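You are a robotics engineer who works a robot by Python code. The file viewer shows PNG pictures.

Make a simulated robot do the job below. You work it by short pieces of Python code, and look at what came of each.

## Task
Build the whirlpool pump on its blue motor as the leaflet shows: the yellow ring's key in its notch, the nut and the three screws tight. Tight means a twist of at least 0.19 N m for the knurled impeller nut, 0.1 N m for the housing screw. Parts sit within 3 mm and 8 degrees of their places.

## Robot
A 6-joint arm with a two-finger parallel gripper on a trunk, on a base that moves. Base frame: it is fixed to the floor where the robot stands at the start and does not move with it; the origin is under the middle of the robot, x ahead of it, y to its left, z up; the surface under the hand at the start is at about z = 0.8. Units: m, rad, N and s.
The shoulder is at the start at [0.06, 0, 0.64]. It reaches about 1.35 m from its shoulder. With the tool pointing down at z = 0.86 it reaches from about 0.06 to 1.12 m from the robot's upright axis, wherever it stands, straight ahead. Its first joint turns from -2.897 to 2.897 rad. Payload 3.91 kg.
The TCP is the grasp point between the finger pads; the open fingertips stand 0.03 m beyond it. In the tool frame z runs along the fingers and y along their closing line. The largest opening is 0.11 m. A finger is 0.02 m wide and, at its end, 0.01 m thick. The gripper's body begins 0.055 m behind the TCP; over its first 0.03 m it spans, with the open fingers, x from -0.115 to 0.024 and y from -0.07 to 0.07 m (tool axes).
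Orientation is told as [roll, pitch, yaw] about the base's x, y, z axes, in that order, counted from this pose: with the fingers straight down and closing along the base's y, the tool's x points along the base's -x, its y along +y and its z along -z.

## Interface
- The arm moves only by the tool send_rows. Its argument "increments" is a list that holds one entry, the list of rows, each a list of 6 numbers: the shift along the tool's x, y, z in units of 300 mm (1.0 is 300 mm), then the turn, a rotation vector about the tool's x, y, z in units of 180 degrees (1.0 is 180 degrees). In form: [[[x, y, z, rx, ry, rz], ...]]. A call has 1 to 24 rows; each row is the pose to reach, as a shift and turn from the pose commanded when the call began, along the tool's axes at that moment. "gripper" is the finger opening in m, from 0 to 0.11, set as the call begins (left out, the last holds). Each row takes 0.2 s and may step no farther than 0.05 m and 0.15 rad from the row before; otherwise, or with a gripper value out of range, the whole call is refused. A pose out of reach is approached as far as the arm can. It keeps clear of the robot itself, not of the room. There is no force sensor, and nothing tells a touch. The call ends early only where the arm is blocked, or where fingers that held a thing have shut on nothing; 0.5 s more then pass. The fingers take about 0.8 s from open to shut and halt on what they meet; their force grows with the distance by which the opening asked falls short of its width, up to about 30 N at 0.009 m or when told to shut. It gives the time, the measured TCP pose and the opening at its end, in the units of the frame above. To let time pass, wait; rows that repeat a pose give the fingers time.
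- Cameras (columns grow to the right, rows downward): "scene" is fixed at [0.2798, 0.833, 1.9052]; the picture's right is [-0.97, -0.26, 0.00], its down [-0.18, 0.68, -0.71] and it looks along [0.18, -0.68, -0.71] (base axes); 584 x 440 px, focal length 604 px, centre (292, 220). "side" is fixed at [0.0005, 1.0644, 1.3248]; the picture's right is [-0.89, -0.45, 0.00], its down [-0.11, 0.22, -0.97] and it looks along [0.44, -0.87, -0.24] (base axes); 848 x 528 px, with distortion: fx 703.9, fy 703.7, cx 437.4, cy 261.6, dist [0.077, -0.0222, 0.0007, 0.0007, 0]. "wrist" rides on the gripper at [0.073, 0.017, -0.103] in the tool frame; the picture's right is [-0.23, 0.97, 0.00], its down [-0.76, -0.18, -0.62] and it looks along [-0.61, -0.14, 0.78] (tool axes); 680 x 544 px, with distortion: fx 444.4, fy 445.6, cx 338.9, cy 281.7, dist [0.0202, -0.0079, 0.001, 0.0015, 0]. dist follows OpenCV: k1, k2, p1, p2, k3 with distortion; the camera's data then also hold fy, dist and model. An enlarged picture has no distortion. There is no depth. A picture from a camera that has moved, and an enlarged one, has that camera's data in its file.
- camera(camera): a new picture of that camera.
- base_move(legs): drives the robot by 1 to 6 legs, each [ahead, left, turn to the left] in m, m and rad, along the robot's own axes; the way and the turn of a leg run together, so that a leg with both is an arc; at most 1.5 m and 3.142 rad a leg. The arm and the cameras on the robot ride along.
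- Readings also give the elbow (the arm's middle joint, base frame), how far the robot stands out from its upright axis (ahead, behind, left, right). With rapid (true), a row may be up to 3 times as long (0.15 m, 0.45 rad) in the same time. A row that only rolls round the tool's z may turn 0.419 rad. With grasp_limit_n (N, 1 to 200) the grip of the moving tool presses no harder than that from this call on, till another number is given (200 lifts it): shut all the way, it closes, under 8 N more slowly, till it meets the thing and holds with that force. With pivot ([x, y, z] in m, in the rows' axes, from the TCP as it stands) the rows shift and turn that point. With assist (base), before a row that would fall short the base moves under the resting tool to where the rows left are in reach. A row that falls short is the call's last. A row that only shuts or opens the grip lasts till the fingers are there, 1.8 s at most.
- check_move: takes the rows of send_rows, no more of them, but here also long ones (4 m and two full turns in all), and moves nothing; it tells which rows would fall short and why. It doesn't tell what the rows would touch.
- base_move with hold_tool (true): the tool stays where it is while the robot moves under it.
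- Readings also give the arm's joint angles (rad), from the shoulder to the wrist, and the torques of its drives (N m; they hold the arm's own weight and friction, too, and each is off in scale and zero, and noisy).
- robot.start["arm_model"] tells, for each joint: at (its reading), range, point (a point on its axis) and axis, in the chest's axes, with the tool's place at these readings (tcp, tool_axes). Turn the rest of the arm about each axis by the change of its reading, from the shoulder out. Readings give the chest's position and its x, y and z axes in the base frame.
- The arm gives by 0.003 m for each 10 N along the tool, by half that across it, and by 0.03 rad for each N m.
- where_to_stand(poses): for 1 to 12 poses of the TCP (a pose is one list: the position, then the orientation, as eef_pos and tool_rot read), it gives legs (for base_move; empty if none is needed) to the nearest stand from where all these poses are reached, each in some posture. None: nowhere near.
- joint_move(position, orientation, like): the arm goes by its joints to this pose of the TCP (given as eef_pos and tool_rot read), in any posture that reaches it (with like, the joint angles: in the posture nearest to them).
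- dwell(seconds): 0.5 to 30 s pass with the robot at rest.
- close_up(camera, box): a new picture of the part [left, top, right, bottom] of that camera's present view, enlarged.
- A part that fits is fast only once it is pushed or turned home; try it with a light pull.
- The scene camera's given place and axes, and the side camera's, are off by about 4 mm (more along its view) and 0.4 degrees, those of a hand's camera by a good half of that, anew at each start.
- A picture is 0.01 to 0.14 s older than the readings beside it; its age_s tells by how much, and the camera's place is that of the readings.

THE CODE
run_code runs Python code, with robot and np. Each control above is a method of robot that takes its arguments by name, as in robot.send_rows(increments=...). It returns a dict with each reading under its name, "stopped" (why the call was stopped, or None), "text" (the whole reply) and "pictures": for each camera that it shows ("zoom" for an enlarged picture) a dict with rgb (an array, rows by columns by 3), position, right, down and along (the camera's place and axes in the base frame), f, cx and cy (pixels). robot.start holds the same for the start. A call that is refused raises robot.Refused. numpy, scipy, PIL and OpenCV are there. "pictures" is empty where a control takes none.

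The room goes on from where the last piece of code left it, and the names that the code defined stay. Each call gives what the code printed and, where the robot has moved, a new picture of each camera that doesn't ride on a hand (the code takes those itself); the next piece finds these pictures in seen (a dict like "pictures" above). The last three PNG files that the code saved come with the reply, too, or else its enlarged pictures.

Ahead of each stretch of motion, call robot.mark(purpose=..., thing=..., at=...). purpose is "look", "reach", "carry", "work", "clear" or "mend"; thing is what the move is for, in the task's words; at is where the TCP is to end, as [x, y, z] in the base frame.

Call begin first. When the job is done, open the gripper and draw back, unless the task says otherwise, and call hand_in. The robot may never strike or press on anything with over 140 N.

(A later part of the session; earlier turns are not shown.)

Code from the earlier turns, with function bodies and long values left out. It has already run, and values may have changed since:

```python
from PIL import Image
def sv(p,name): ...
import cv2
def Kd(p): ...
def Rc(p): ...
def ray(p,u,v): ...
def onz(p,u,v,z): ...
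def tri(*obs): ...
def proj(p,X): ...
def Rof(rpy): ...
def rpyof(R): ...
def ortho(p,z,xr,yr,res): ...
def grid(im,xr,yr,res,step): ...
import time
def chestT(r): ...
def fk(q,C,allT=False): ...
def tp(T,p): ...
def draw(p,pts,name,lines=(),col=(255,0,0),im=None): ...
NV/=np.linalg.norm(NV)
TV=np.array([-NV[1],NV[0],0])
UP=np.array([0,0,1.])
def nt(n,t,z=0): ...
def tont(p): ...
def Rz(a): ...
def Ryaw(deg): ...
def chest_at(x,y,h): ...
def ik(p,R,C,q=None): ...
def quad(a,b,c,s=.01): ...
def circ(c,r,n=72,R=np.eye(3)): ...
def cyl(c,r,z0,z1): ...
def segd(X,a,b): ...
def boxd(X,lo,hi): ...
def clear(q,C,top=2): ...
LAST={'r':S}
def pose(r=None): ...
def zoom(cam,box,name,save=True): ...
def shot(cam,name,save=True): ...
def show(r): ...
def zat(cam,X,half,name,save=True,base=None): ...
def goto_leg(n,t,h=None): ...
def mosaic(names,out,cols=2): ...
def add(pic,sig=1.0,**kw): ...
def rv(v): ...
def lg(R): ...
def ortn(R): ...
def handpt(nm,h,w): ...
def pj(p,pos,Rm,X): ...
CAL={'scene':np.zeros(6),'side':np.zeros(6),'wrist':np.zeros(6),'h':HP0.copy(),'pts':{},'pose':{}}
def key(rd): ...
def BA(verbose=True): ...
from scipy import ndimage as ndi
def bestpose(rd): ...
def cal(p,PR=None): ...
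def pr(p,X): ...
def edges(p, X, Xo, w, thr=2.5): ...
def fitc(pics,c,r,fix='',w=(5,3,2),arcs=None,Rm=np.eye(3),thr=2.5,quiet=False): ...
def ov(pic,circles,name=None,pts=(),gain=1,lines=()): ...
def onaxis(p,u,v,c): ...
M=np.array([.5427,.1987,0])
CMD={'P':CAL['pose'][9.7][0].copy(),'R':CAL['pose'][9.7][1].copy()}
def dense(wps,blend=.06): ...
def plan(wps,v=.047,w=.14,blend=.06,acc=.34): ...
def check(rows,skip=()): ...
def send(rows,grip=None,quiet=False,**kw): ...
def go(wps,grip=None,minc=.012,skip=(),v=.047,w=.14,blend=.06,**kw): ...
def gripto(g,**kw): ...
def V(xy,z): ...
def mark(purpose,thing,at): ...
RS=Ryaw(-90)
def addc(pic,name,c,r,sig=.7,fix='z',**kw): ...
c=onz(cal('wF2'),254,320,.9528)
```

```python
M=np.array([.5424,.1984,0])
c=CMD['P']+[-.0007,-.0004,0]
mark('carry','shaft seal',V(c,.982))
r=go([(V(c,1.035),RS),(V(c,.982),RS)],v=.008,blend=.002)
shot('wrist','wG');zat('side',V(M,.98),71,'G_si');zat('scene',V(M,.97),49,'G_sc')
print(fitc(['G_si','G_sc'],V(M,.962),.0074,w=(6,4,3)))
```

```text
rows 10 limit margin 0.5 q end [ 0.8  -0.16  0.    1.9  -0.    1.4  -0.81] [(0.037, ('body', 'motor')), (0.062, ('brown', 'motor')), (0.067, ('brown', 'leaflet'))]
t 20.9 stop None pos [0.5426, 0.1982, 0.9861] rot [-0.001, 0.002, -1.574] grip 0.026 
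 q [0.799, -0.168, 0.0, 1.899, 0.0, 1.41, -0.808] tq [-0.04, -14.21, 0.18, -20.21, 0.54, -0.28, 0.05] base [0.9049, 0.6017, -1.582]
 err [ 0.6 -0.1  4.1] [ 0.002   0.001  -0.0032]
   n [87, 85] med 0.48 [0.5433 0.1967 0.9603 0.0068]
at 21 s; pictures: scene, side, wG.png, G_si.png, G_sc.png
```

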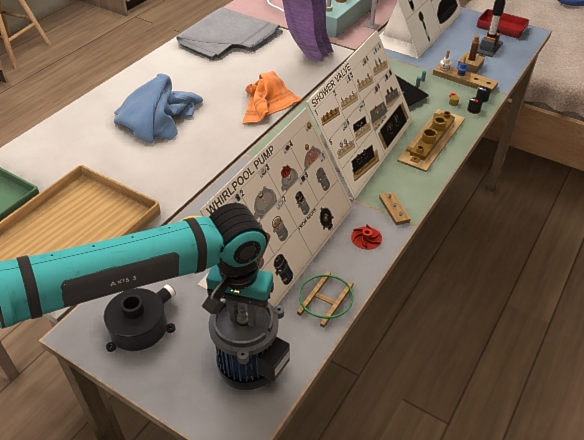

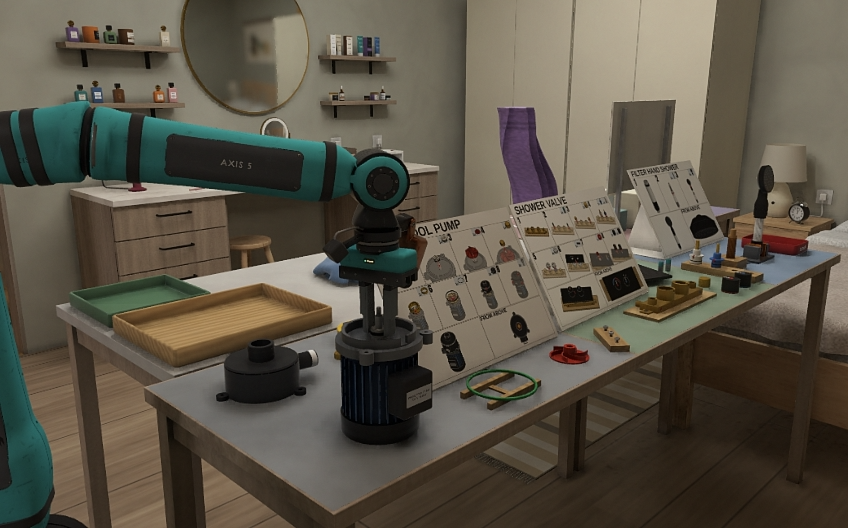

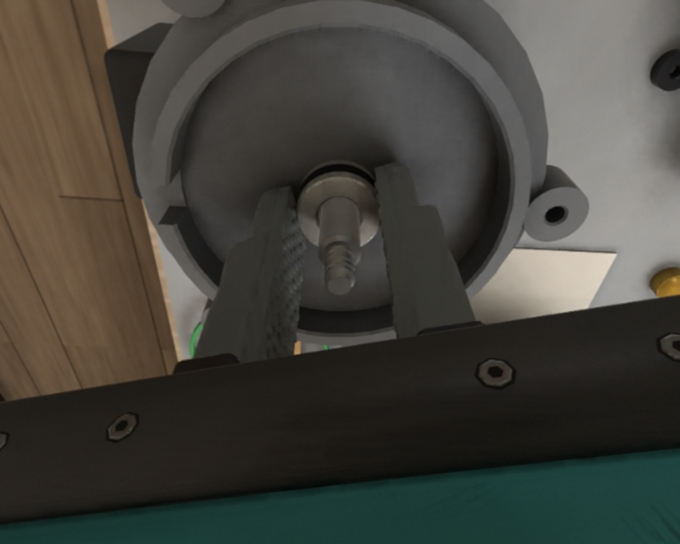

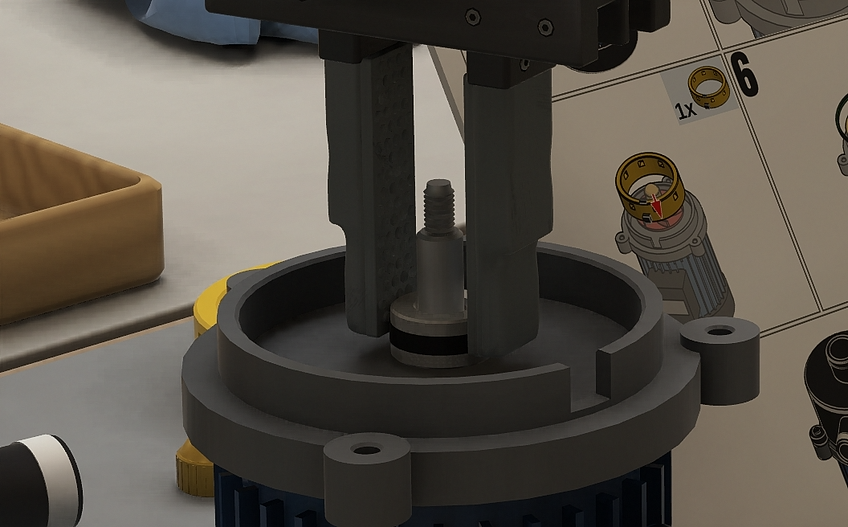

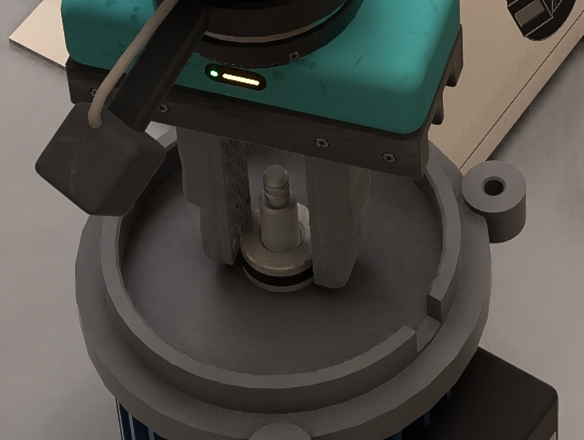

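```python
def frontz(pic,c,r,z0,z1,a0=None,span=25):
    # brightness profile against height on the camera-facing side of a vertical cylinder
    p=cal(pic);d=p['position']-V(c,0);a0=np.degrees(np.arctan2(d[1],d[0])) if a0 is None else a0
    a=np.radians(np.linspace(a0-span,a0+span,31));zs=np.arange(z0,z1,.00005)
    X=np.stack([np.broadcast_to(c[0]+r*np.cos(a),(len(zs),31)),np.broadcast_to(c[1]+r*np.sin(a),(len(zs),31)),np.broadcast_to(zs[:,None],(len(zs),31))],-1)
    u=pr(p,X);im=np.asarray(p['rgb'],float)
    v=np.stack([ndi.map_coordinates(im[...,k],[u[...,1],u[...,0]],order=1).mean(1) for k in range(3)],-1)
    g=np.linalg.norm(ndi.gaussian_filter1d(v,4,axis=0,order=1),axis=1)
    from scipy.signal import find_peaks
    i,_=find_peaks(g,height=max(.35,g.max()*.12));return [(round(float(zs[k]),4),round(float(g[k]),1)) for k in i]
print(frontz('G_si',M,.0137,.947,.967,span=15))
mark('work','shaft seal',V(c,.978))
r=go([(V(c,.978),RS)],v=.004)
zat('side',V(M,.98),71,'G_si');print(frontz('G_si',M,.0137,.947,.967,span=15))
```

```text
[(0.9472, 4.0), (0.9489, 6.8), (0.9511, 1.1), (0.9516, 4.0), (0.9549, 5.9), (0.96, 6.3), (0.9635, 3.7), (0.9643, 1.2)]
rows 3 limit margin 0.61 q end [ 0.8  -0.16  0.    1.91 -0.    1.4  -0.81] [(0.033, ('body', 'motor')), (0.058, ('brown', 'motor')), (0.065, ('brown', 'leaflet'))]
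t 21.6 stop None pos [0.5427, 0.1984, 0.986] rot [-0.004, -0.004, -1.574] grip 0.026 
 q [0.801, -0.169, 0.0, 1.899, 0.002, 1.405, -0.81] tq [-0.28, -8.83, 0.34, -14.93, 0.41, 0.08, 0.11] base [0.9049, 0.6017, -1.582]
 err [0.7 0.1 8. ] [-0.004   0.004  -0.0032]
[(0.9472, 3.9), (0.9489, 6.8), (0.9496, 2.0), (0.9501, 3.7), (0.9534, 5.6), (0.9585, 6.4), (0.9619, 2.5)]
at 22 s; pictures: scene, side, G_si.png
```

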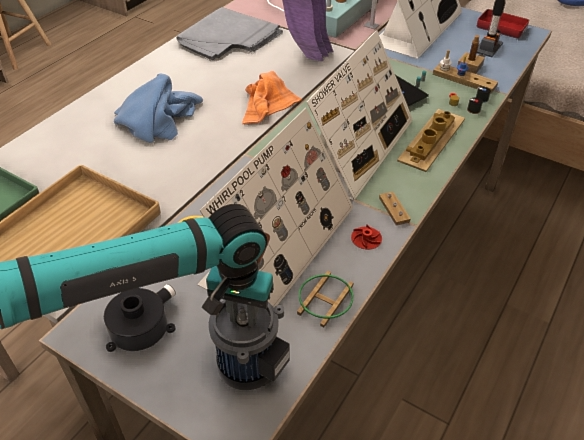

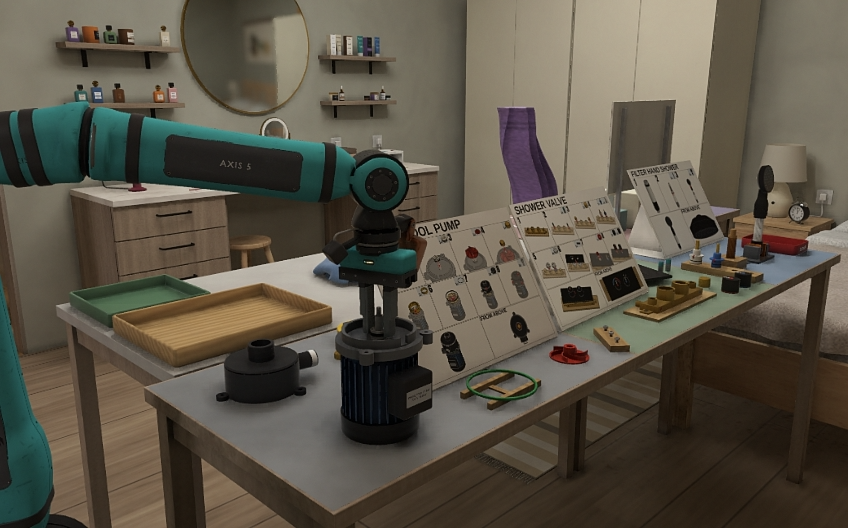

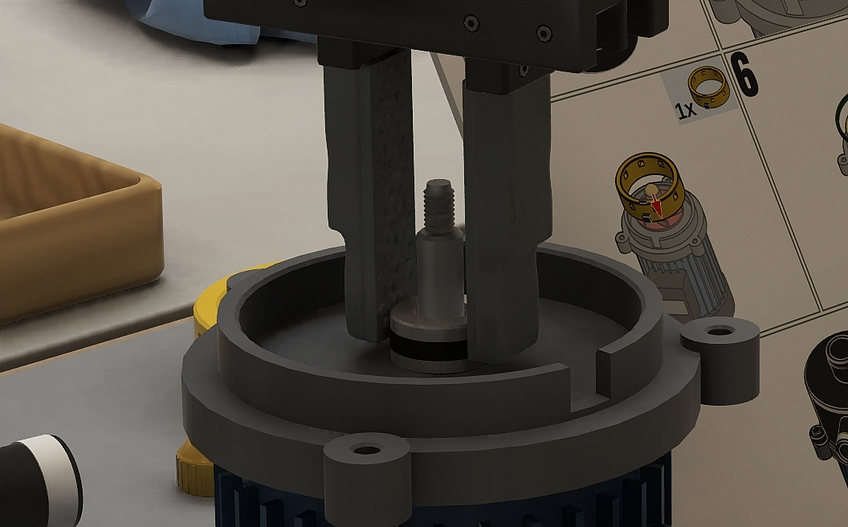

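```python
mark('work','shaft seal',V(c,.9885))
r=go([(V(c,.9885),RS)],v=.006)
zat('side',V(M,.98),71,'G_si');print(frontz('G_si',M,.0137,.947,.97,span=15))
```

```text
rows 4 limit margin 0.59 q end [ 0.8  -0.16  0.    1.89 -0.    1.42 -0.81] [(0.035, ('body', 'motor')), (0.06, ('brown', 'motor')), (0.066, ('brown', 'leaflet'))]
t 22.7 stop None pos [0.542, 0.1979, 0.9887] rot [-0.001, 0.0, -1.573] grip 0.026 
 q [0.801, -0.169, 0.0, 1.89, 0.0, 1.419, -0.81] tq [0.83, -15.37, 0.38, -21.07, 0.25, 0.02, 0.04] base [0.9049, 0.6017, -1.582]
 err [ 0.  -0.4  0.2] [ 0.      0.001  -0.0022]
[(0.9472, 4.2), (0.9489, 6.9), (0.9523, 1.4), (0.9545, 3.1), (0.9578, 6.2), (0.9629, 6.9), (0.9663, 4.1), (0.9672, 2.6)]
at 23 s; pictures: scene, side, G_si.png
```

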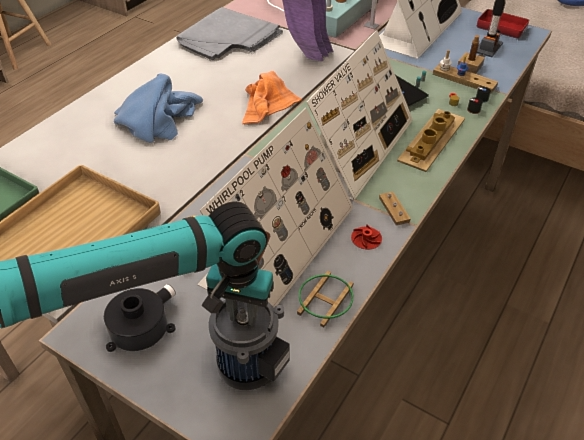

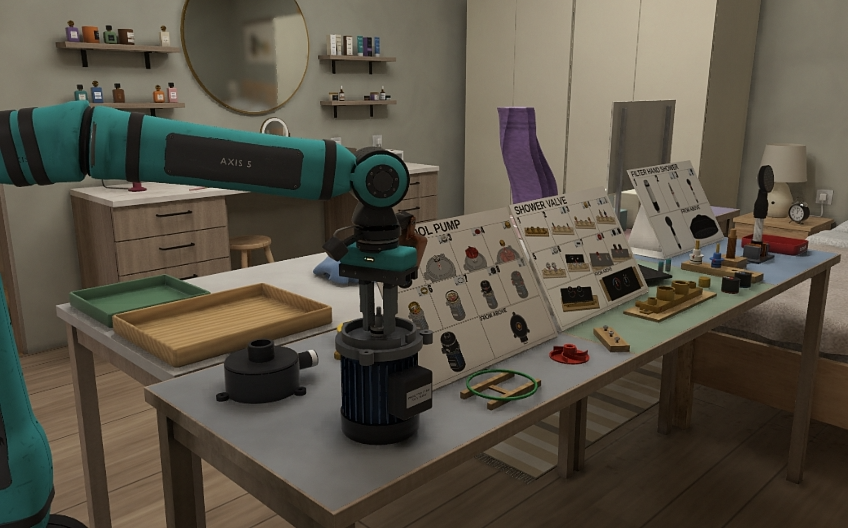

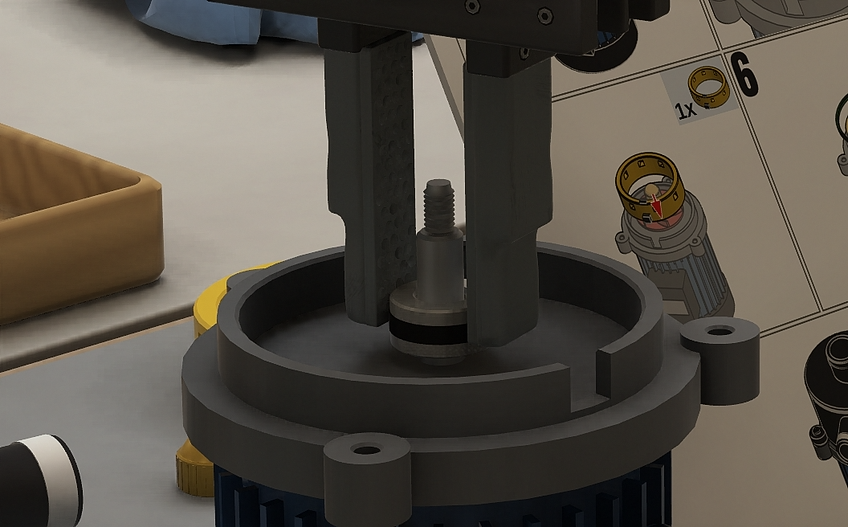

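```python
mark('work','shaft seal',V(c,.977))
rows=plan([(V(c,1.0),RS)],v=.01);sv_=dict(CMD);CMD['P'],CMD['R']=rows[-1];rows+=plan([(V(c,.9825),RS)],v=.006);CMD.update(sv_)
r=send(rows)
for i in range(2):
    zat('side',V(M,.98),71,'G_si');print(frontz('G_si',M,.0137,.947,.97,span=15));time.sleep(.5)
```

```text
t 25.1 stop None pos [0.5418, 0.1978, 0.9846] rot [-0.002, 0.002, -1.573] grip 0.026 
 q [0.799, -0.168, 0.0, 1.899, 0.0, 1.41, -0.808] tq [0.1, -14.37, 0.66, -20.41, 0.38, -0.34, 0.1] base [0.9049, 0.6017, -1.582]
 err [-0.2 -0.5  2.1] [ 0.002   0.002  -0.0022]
[(0.9472, 4.0), (0.9489, 6.8), (0.9497, 2.1), (0.9502, 4.0), (0.9534, 5.9), (0.9586, 6.6), (0.962, 3.3), (0.9628, 1.6)]
[(0.9472, 3.9), (0.9489, 6.8), (0.9497, 2.1), (0.9502, 4.0), (0.9534, 5.8), (0.9586, 6.6), (0.962, 3.3), (0.9628, 1.6)]
at 25 s; pictures: scene, side, G_si.png
```

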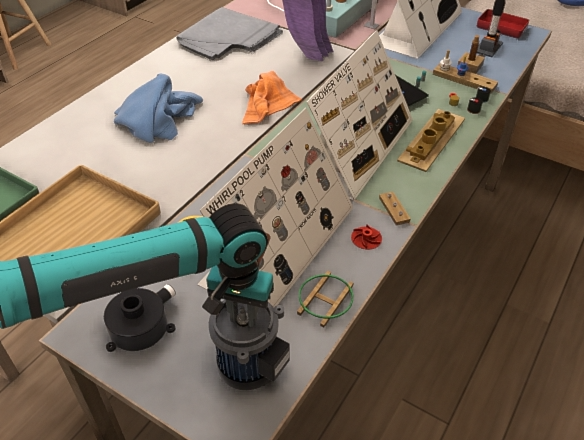

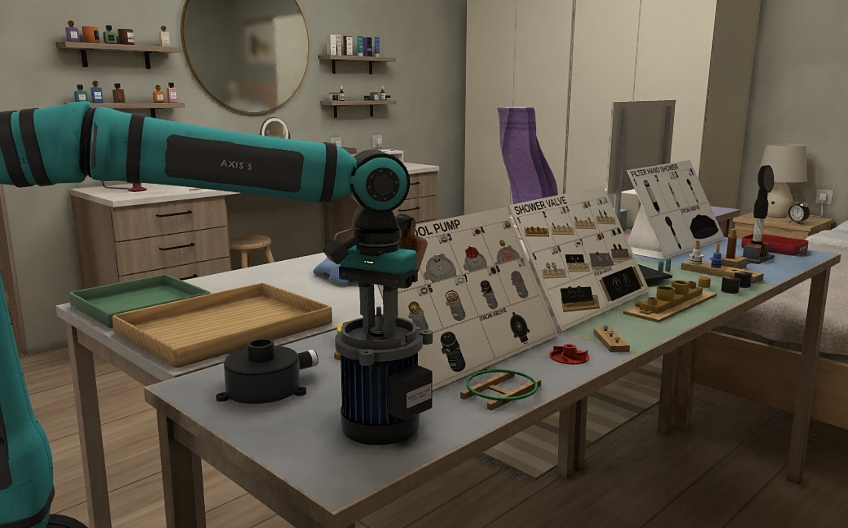

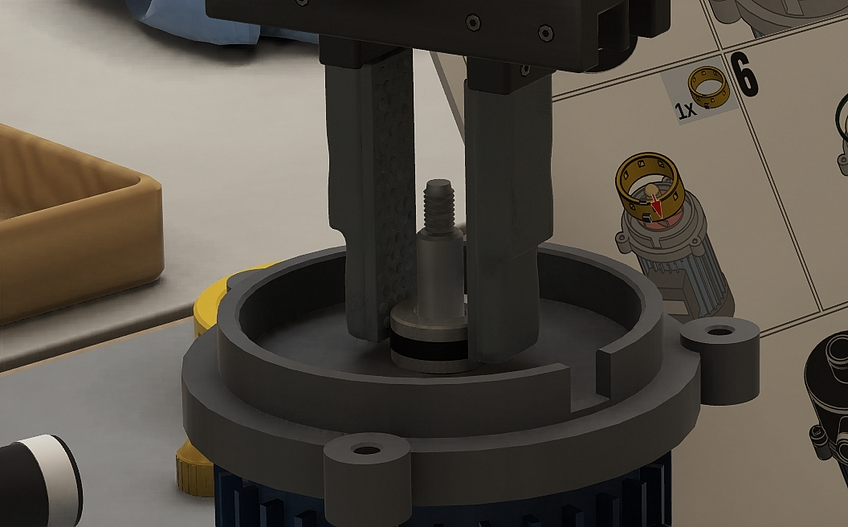

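```python
print('blade',tri((cal('i_sc'),273,333),(cal('i_si'),400,335)),tri((cal('i_sc'),117,256),(cal('i_si'),205,271)))
def chain(*segs):
    keep=dict(CMD);rows=[]
    for wps,kw in segs:
        rows+=plan(wps,**kw);CMD['P'],CMD['R']=rows[-1]
    CMD.update(keep);return rows
r=send(chain(([(V(c,.976),RS)],dict(v=.008)),([(V(c,.9825),RS)],dict(v=.012))))
I=CAL['pts']['imp']
mark('clear','shaft seal',V(M,1.06))
r=gripto(.046,quiet=True)
mark('reach','red impeller',V(I,.8455))
r=go([(V(c,1.07),RS),(V([.40,.0],1.03),RS),(V(I,.93),RS),(V(I,.865),RS)],blend=[.03,.1,.05])
time.sleep(.3)
shot('wrist','wH');zat('wrist',V(I,.815),130,'wH1',False);zat('side',V(M,.98),71,'G_si')
def rect(p,o,ex,ey,w,h,res):
    X=o+np.arange(0,w,res)[None,:,None]*ex+np.arange(0,h,res)[:,None,None]*ey;u=pr(p,X).astype(np.float32)
    return cv2.remap(np.asarray(p['rgb']).astype(np.uint8),u[...,0],u[...,1],cv2.INTER_CUBIC)
o=CAL['pts']['lfTL'];ex=-TV;ey=-NV*.5-UP*.866
Image.fromarray(rect(cal('wS2'),o+ex*.2+ey*.035,ex,ey,.11,.095,.00014)).save('d.png')
```

```text
blade (array([ 0.3281, -0.2106,  0.8114]), array([0.0004, 0.0004])) (array([ 0.4008, -0.238 ,  0.8112]), array([0.0002, 0.0002]))
t 26.4 stop None pos [0.5418, 0.1979, 0.9846] rot [-0.002, -0.002, -1.573] grip 0.026 
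 q [0.801, -0.169, 0.0, 1.899, 0.0, 1.407, -0.81] tq [1.15, -13.55, 0.37, -19.03, 0.22, 0.05, 0.04] base [0.9049, 0.6017, -1.582]
 err [-0.2 -0.4  2.1] [-0.002   0.002  -0.0022]
rows 16 limit margin 0.45 q end [ 0.6   0.63  0.    1.07 -0.    1.45 -0.61] [(0.045, ('upper', 'table')), (0.052, ('brown', 'leaflet2')), (0.053, ('body', 'motor'))]
t 31.3 stop None pos [0.3643, -0.2239, 0.867] rot [-0.002, 0.0, -1.573] grip 0.0459 
 q [0.6, 0.613, 0.0, 1.079, 0.0, 1.443, -0.609] tq [0.45, -60.61, 0.74, -20.72, 0.25, -0.11, 0.1] base [0.9049, 0.6017, -1.582]
 err [-0.1     0.4093  2.    ] [ 0.      0.002  -0.0022]
at 31 s; pictures: scene, side, wH.png, G_si.png, d.png
```

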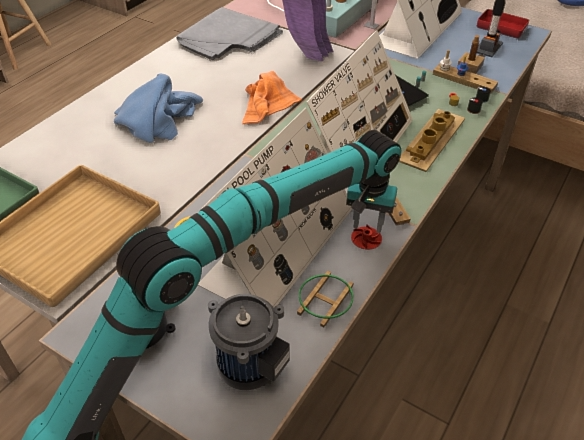

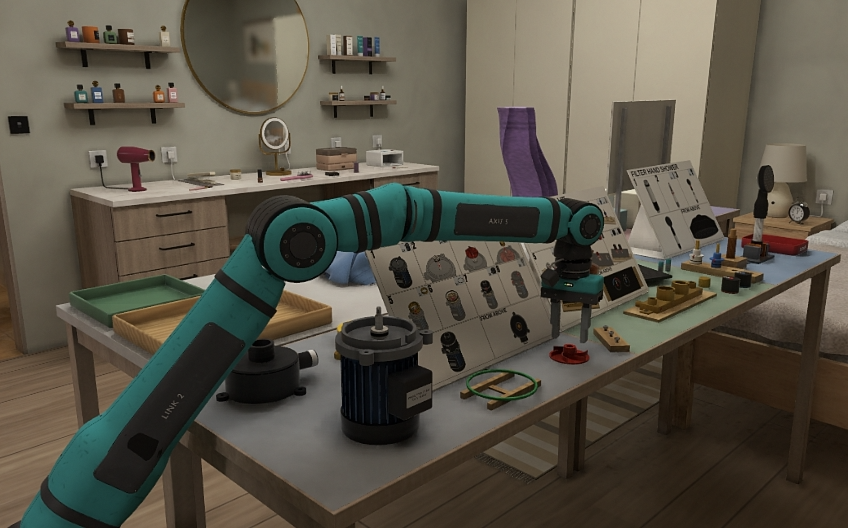

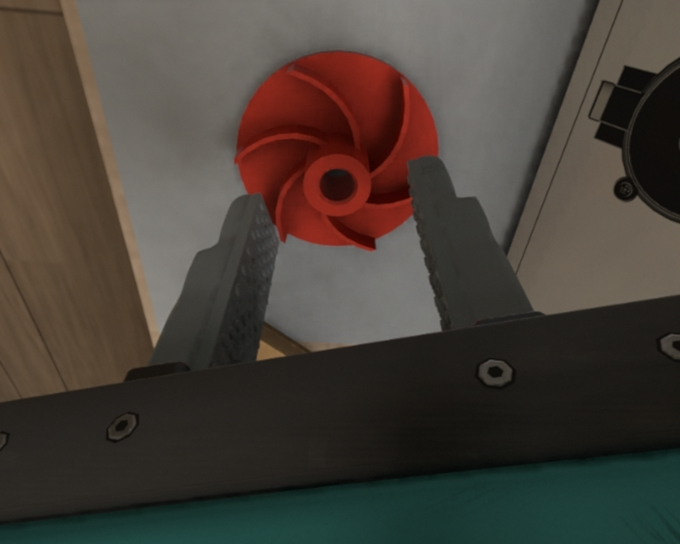

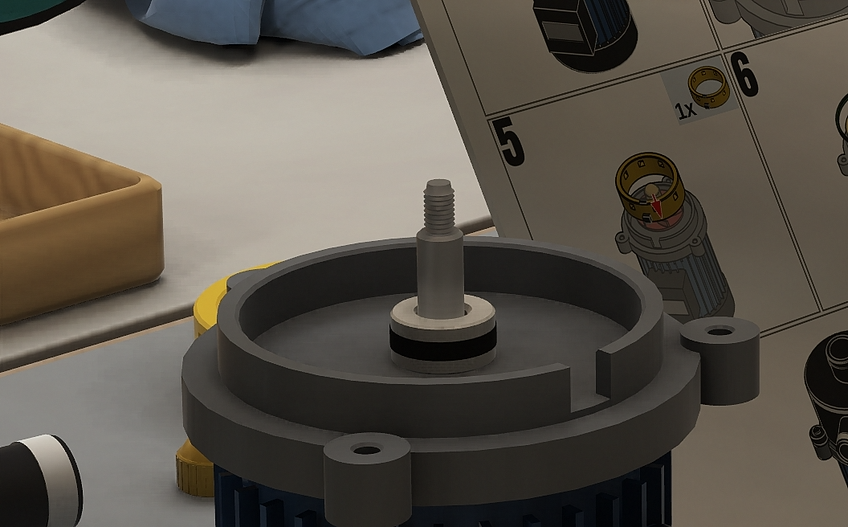

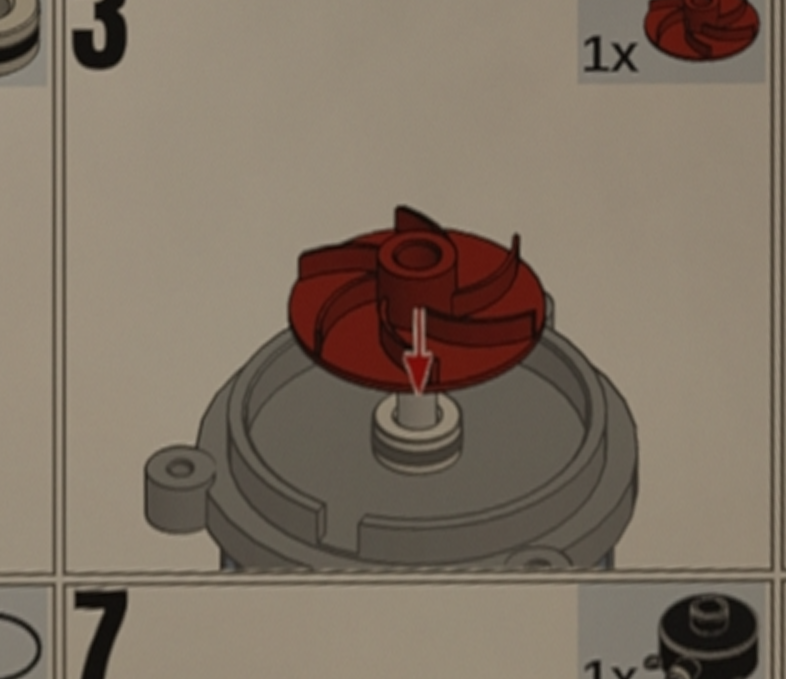

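```python
print(fitc(['wH1'],I,.012,fix='z',w=(10,6,4)))
r=go([(V(I,.843),RS)],v=.02)
r=gripto(0)
time.sleep(.3);zat('wrist',V(I,.815),150,'wH2',False);print(fitc(['wH2'],I,.012,fix='z',w=(10,6,4)))
RI=Ryaw(-114.6)
mark('carry','red impeller',V(M,1.003))
r=go([(V(I,.95),RS),(V([.42,.02],1.07),Ryaw(-105)),(V(M,1.08),RI),(V(M,1.048),RI)],blend=[.07,.1,.025])
time.sleep(.3)
shot('wrist','wI');zoom('wrist',[150,0,520,330],'wI1',False);zat('side',V(M,1.0),71,'I_si');zat('scene',V(M,1.0),49,'I_sc')
P,R=bestpose(LAST['r']);print(P)
print('hub w',fitc(['wI1'],V(M,P[2]-.022),.012,fix='r',w=(10,6,4)))
print('disc w',fitc(['wI1'],V(M,P[2]-.042),.0389,fix='r',w=(10,6,4)))
print('disc',fitc(['I_si','I_sc'],V(M,P[2]-.042),.0389,fix='r',w=(6,4,3)))
print('wall w',fitc(['wI1'],V(M,.9634),.0574,fix='z',w=(6,4,3)))
```

```text
n [119] med 0.04 [ 0.3642 -0.2247  0.8229  0.012 ]
rows 4 limit margin 0.57 q end [ 0.6   0.62  0.    1.11 -0.    1.4  -0.61] [(0.041, ('brown', 'leaflet2')), (0.044, ('body', 'leaflet')), (0.044, ('upper', 'table'))]
t 32.5 stop None pos [0.3652, -0.2237, 0.8447] rot [-0.001, 0.0, -1.573] grip 0.0459 
 q [0.6, 0.616, 0.0, 1.114, 0.0, 1.407, -0.609] tq [1.31, -61.09, 0.17, -20.65, 0.29, -0.07, 0.05] base [0.9049, 0.6017, -1.582]
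 err [0.8    0.6093 1.7   ] [ 0.      0.001  -0.0022]
t 33.1 stop None pos [0.3651, -0.2235, 0.8456] rot [-0.001, 0.002, -1.573] grip 0.0225 
 q [0.6, 0.618, 0.0, 1.112, 0.0, 1.408, -0.609] tq [0.97, -60.31, 0.22, -21.09, 0.25, 0.01, 0.07] base [0.9049, 0.6017, -1.582]
 err [0.7    0.8093 2.6   ] [ 0.002   0.001  -0.0022]
   n [103] med 0.24 [ 0.3649 -0.2245  0.8229  0.012 ]
rows 16 limit margin 0.43 q end [ 0.8  -0.17  0.    1.79  0.    1.52 -0.38] [(0.045, ('upper', 'table')), (0.048, ('brown', 'leaflet2')), (0.051, ('body', 'leaflet'))]
t 36.8 stop None pos [0.5422, 0.2007, 1.0508] rot [0.002, -0.002, -1.997] grip 0.0225 
 q [0.801, -0.173, 0.0, 1.782, 0.002, 1.531, -0.387] tq [0.81, -15.78, 0.59, -20.7, 0.24, -0.07, 0.03] base [0.9049, 0.6017, -1.582]
 err [-0.2  2.3  2.8] [-0.0026 -0.001   0.0031]
[0.5422 0.1996 1.0507]
   n [104] med 0.25 hub w [0.5418 0.1987 1.0281 0.012 ]
   n [93] med 0.46 disc w [0.5421 0.1989 1.0084 0.0389]
   n [87, 101] med 0.26 disc [0.5424 0.1989 1.0079 0.0389]
   n [68] med 0.36 wall w [0.5416 0.1984 0.9634 0.0576]
at 37 s; pictures: scene, side, wI.png, I_si.png, I_sc.png
```

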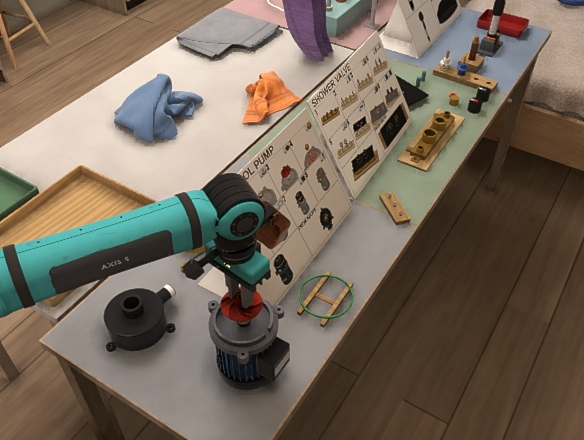

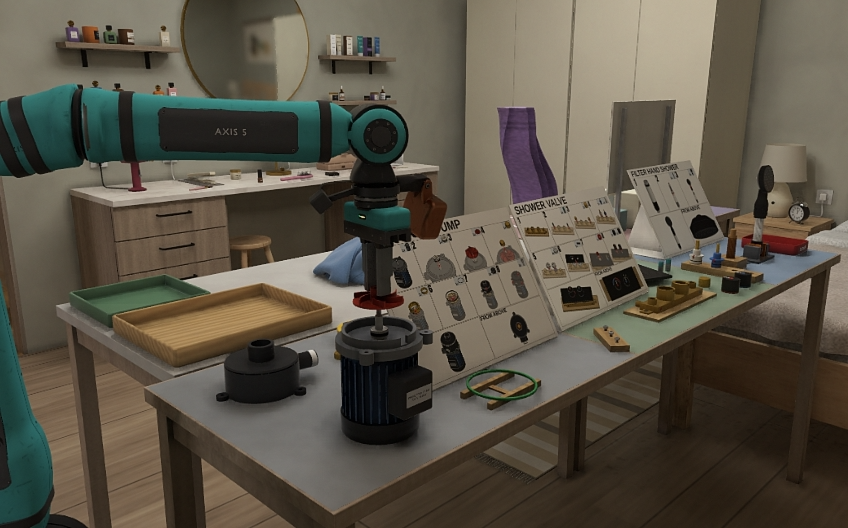

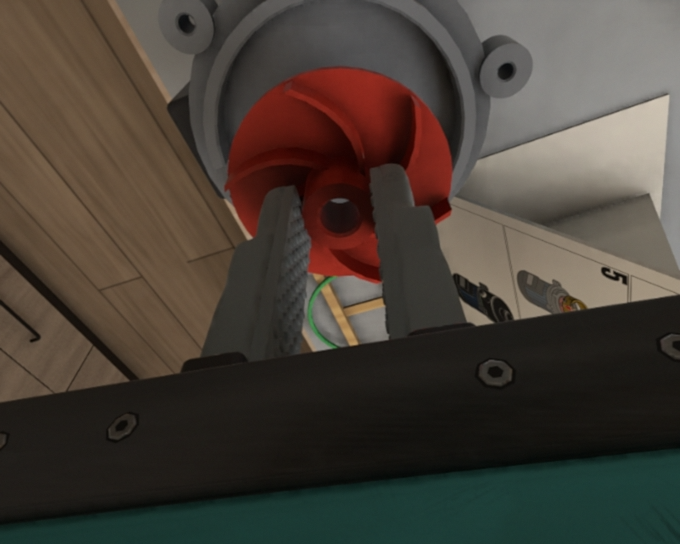

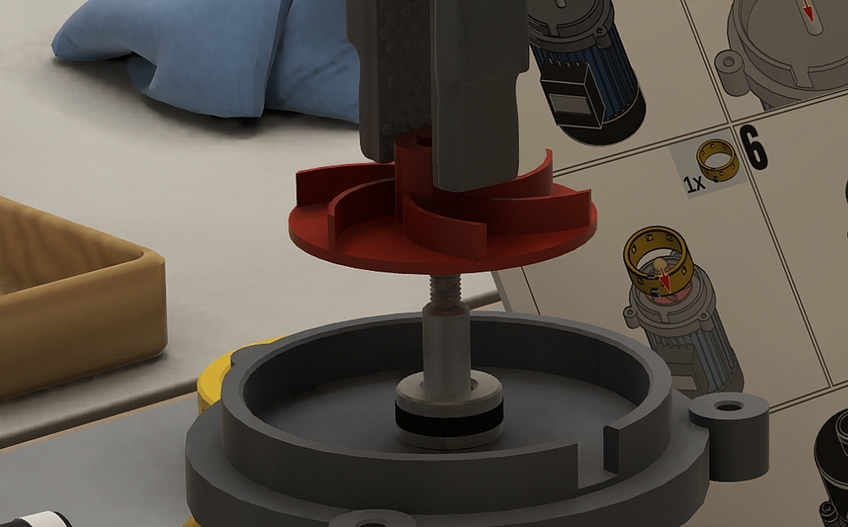

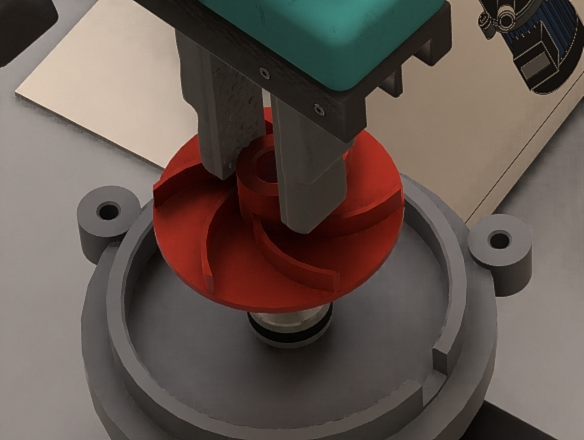

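```python
c=CMD['P']+[-.0001,-.0003,0]
r=go([(V(c,1.043),RI),(V(c,.999),RI)],v=.008,blend=.002)
time.sleep(.4)
shot('wrist','wJ');zat('side',V(M,.98),71,'J_si');zat('scene',V(M,.98),49,'J_sc',False)
print('disc',fitc(['J_si','J_sc'],V(M,.964),.0389,fix='r',w=(6,4,3)))
N=onz(cal('y_sc'),278,345,.811);print(N)
for pic in('wD','wC1','y_sc','wA1'):print(pic,fitc([pic],N,.013,fix='z',w=(8,5,3)))
p=cal('m_si2')
for nm,u,v in [('nut L top',101,372),('nut L bot',102,408)]:print(nm,onaxis(p,u,v,N))
```

```text
rows 9 limit margin 0.49 q end [ 0.8  -0.16  0.    1.87 -0.    1.44 -0.38] [(0.054, ('body', 'motor')), (0.074, ('brown', 'motor')), (0.095, ('cam', 'motor'))]
t 38.9 stop None pos [0.5423, 0.2004, 1.0081] rot [-0.002, -0.004, -1.997] grip 0.0224 
 q [0.799, -0.173, 0.0, 1.859, 0.0, 1.45, -0.384] tq [-0.9, -6.24, 0.33, -11.85, 0.76, -0.34, 0.08] base [0.9049, 0.6017, -1.582]
 err [0.  2.3 9.1] [-0.0028  0.0035  0.0031]
   n [84, 101] med 0.25 disc [0.5425 0.1983 0.9656 0.0389]
[ 0.7611 -0.0066  0.811 ]
   n [120] med 0.03 wD [ 0.7631 -0.0097  0.811   0.0126]
   n [120] med 0.26 wC1 [ 0.7629 -0.01    0.811   0.0126]
   n [120] med 0.24 y_sc [ 0.7633 -0.0102  0.811   0.0126]
   n [110] med 1.06 wA1 [ 0.7617 -0.0076  0.811   0.0151]
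nut L top [0.0124 0.8121]
nut L bot [0.0125 0.8014]
at 39 s; pictures: scene, side, wJ.png, J_si.png
```

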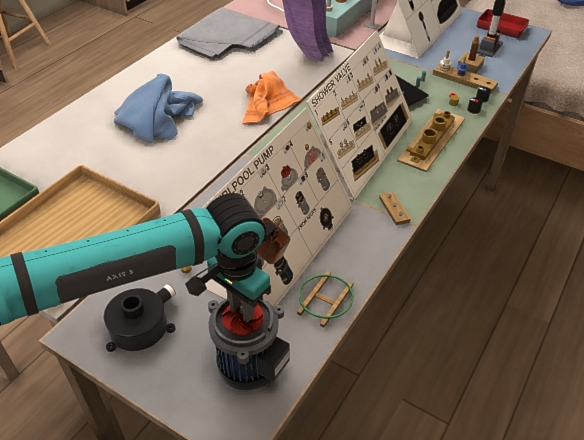

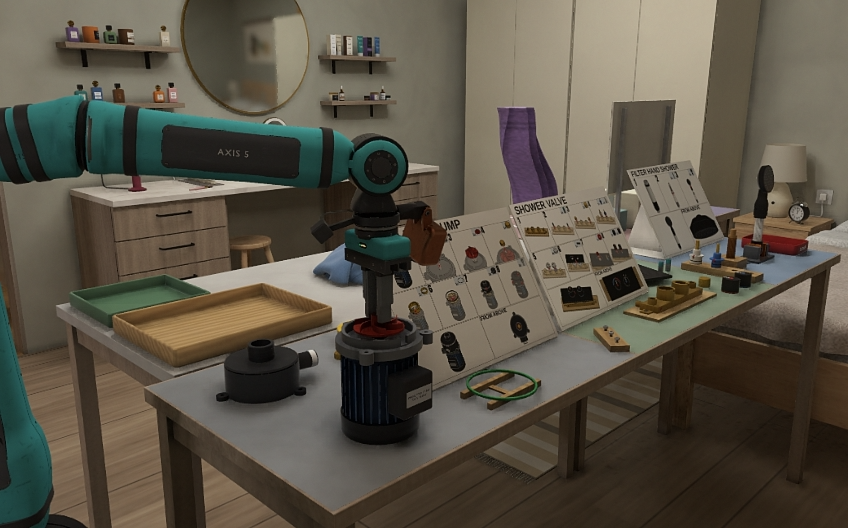

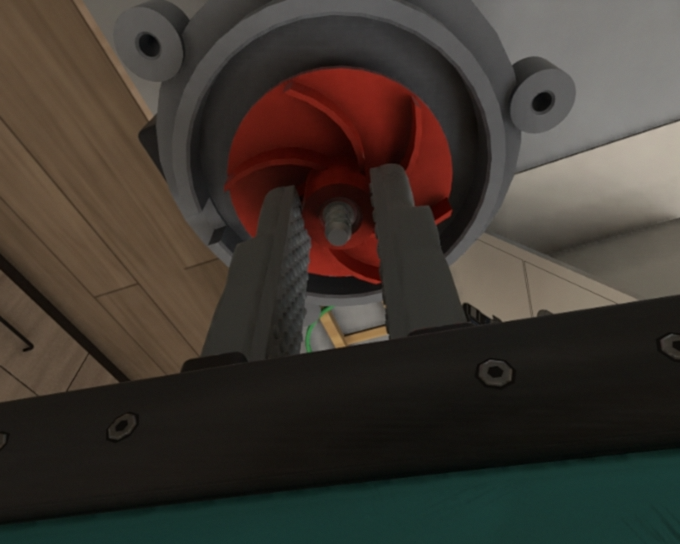

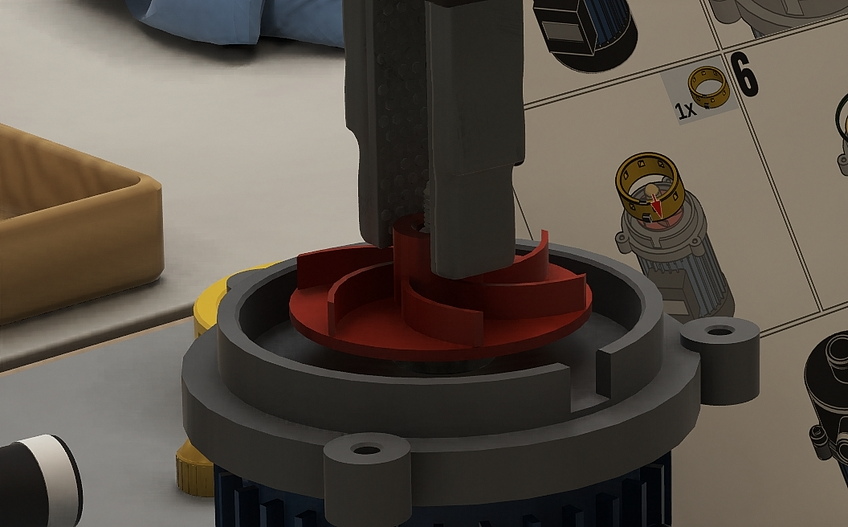

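```python
N=np.array([.7631,-.0099,0]);RN=Ryaw(-100)
mark('clear','red impeller',V(M,1.1))
r=send([(V(c,1.004),RI)],.046,quiet=True)
mark('reach','knurled impeller nut',V(N,.832))
rows=plan([(V(c,1.10),RI),(V([.70,.19],1.12),RI),(V([.80,.03],1.08),RN),(V(N+[.01,0,0],.93),RN),(V(N,.885),RN),(V(N,.86),RN)],blend=[.04,.08,.08,.03,.01])
assert check(rows)>.015
r=send(rows)
time.sleep(.3);shot('wrist','wK');zat('wrist',V(N,.81),110,'wK1',False);print(fitc(['wK1'],V(N,.811),.0126,fix='z',w=(12,6,4)))
zat('side',V(M,.98),71,'J_si');zat('scene',V(M,.98),49,'J_sc')
```

```text
rows 16 limit margin 0.35 q end [ 0.23 -0.    0.    1.97 -0.    1.17 -0.07] [(0.026, ('wr', 'leaflet')), (0.038, ('body', 'leaflet')), (0.046, ('fa2', 'leaflet'))]
t 43.3 stop None pos [0.7645, -0.0099, 0.8626] rot [-0.004, 0.005, -1.744] grip 0.0455 
 q [0.232, -0.01, 0.0, 1.969, -0.002, 1.183, -0.072] tq [0.48, -24.62, 0.44, -20.16, 0.09, -0.11, 0.1] base [0.9049, 0.6017, -1.582]
 err [1.4 0.  2.6] [0.0056 0.0031 0.0013]
   n [120] med 0.31 [ 0.7633 -0.01    0.811   0.0125]
at 43 s; pictures: scene, side, wK.png, J_si.png, J_sc.png
```

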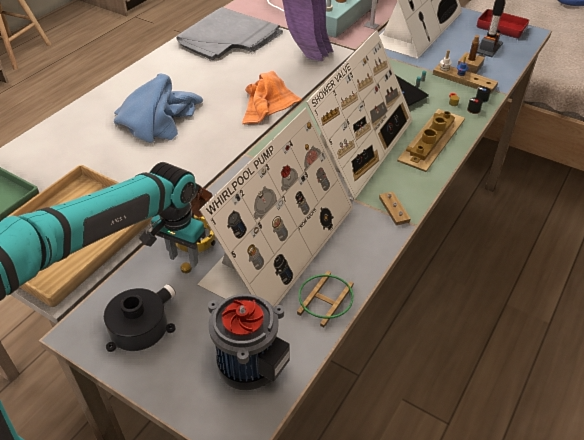

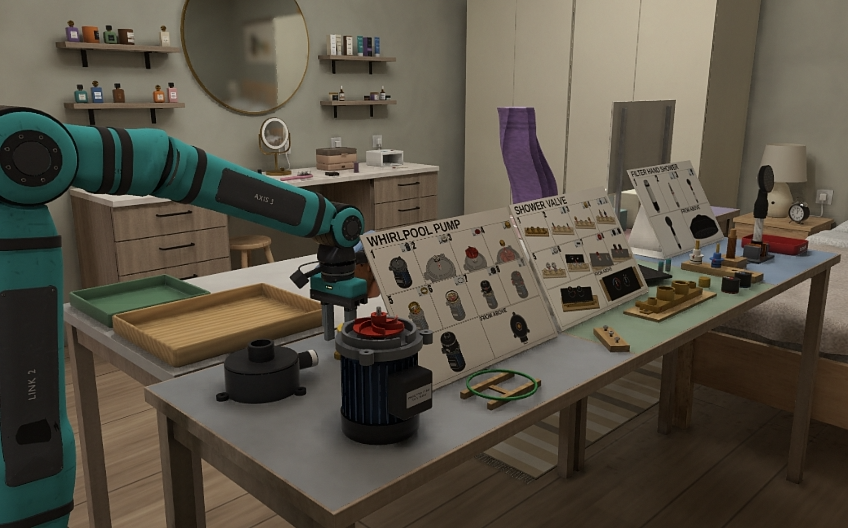

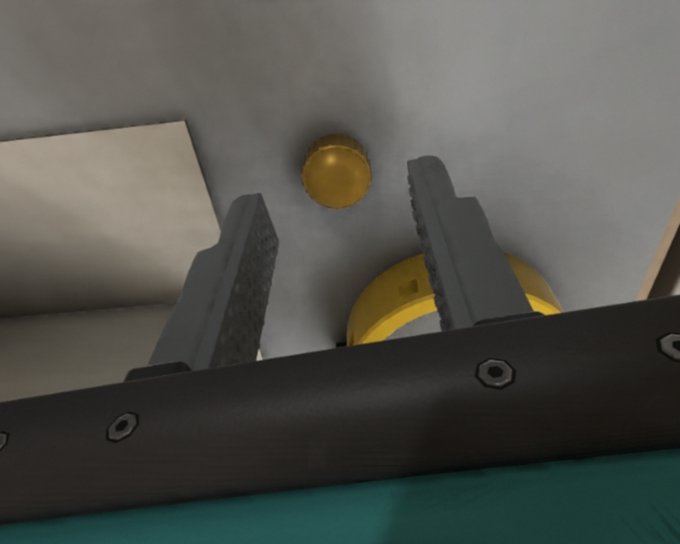

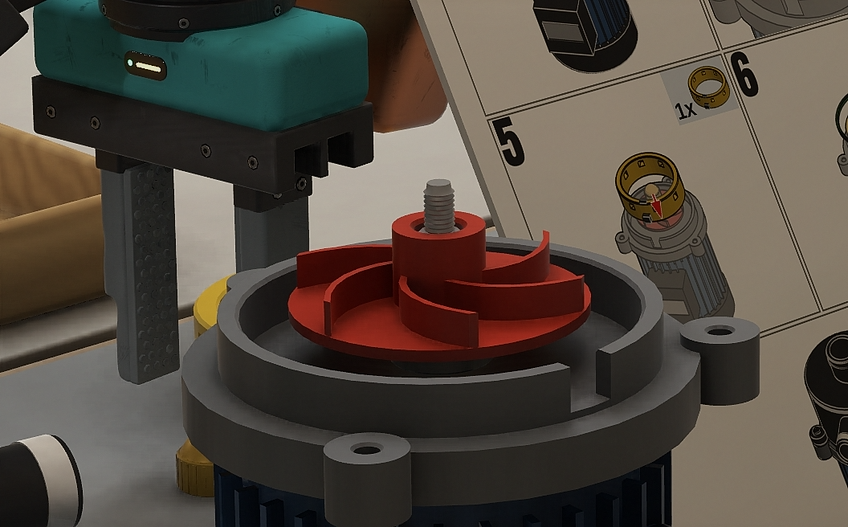

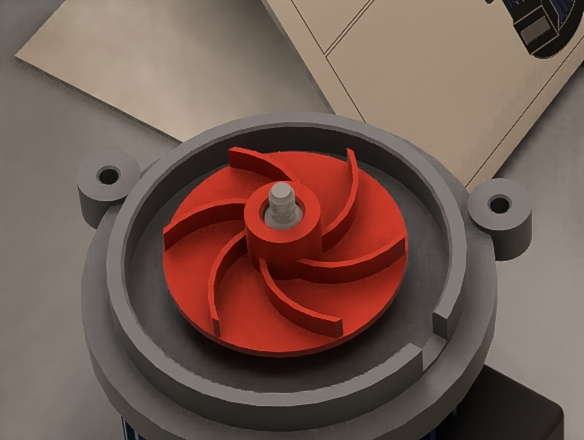

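```python
print('hub',fitc(['J_si','J_sc'],V(M,.9856),.012,w=(6,4,3)))
r=go([(V(N+[-.0005,0,0],.8312),RN)],v=.02)
r=gripto(0,grasp_limit_n=16)
time.sleep(.3);zat('wrist',V(N,.81),110,'wK2',False);P,R=bestpose(LAST['r']);x=fitc(['wK2'],V(N,.811),.0126,fix='z',w=(12,6,4));print(x,P,R.T@(x[:3]-P))
Y0=25
mark('carry','knurled impeller nut',V(M,1.028))
r=go([(V(N+[.015,0,0],.93),RN),(V([.79,.06],1.07),RN),(V([.70,.20],1.10),Ryaw(-50)),(V(M,1.075),Ryaw(Y0-5)),(V(M,1.036),Ryaw(Y0))],blend=[.04,.07,.07,.025])
time.sleep(.3)
shot('wrist','wL');zoom('wrist',[150,0,520,300],'wL1',False);zat('side',V(M,1.0),71,'L_si');zat('scene',V(M,1.0),49,'L_sc')
P,R=bestpose(LAST['r']);print(P)
print('nut w',fitc(['wL1'],V(M,P[2]-.022),.0126,fix='z',w=(10,6,4)))
print('wall w',fitc(['wL1'],V(M,.9634),.0574,fix='z',w=(6,4,3)))
```

```text
n [120, 119] med 0.0 hub [0.5427 0.1986 0.9855 0.012 ]
rows 4 limit margin 0.56 q end [ 0.24  0.01  0.    2.    0.    1.12 -0.07] [(0.026, ('wr', 'leaflet')), (0.046, ('fa2', 'leaflet')), (0.053, ('body', 'leaflet'))]
t 44.9 stop None pos [0.763, -0.0086, 0.8346] rot [-0.004, 0.005, -1.744] grip 0.0455 
 q [0.234, 0.007, 0.0, 2.005, -0.002, 1.129, -0.073] tq [0.75, -24.8, 0.2, -20.04, 0.15, -0.02, 0.12] base [0.9049, 0.6017, -1.582]
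 err [0.4 1.3 3.4] [0.0056 0.0031 0.0013]
t 46.5 stop None pos [0.7627, -0.0083, 0.8341] rot [-0.002, 0.005, -1.744] grip 0.0243 
 q [0.236, 0.007, 0.0, 2.005, 0.0, 1.129, -0.075] tq [0.18, -24.47, 0.25, -19.88, 0.35, -0.06, 0.11] base [0.9049, 0.6017, -1.582]
 err [0.1 1.6 2.9] [0.0053 0.0011 0.0013]
   n [117] med 0.43 [ 0.7633 -0.0095  0.811   0.0125] [ 0.7633 -0.0092  0.8326] [-0.0004  0.      0.0216]
rows 23 limit margin 0.18 q end [ 0.8  -0.17  0.    1.8   0.    1.5  -2.82] [(0.03, ('wr', 'leaflet')), (0.037, ('body', 'leaflet')), (0.047, ('fa2', 'leaflet'))]
t 51.6 stop None pos [0.5412, 0.1988, 1.0368] rot [0.002, -0.003, 0.436] grip 0.0239 
 q [0.801, -0.171, 0.0, 1.803, 0.0, 1.508, -2.82] tq [0.26, -16.25, 0.49, -20.9, 0.04, 0.1, 0.03] base [0.9049, 0.6017, -1.582]
 err [-1.2  0.4  0.8] [ 0.0031 -0.0019 -0.0003]
[0.5415 0.1992 1.0362]
   n [119] med 0.33 nut w [0.5422 0.1994 1.0142 0.0127]
   n [84] med 0.26 wall w [0.5416 0.1989 0.9634 0.0571]
at 52 s; pictures: scene, side, wL.png, L_si.png, L_sc.png
```

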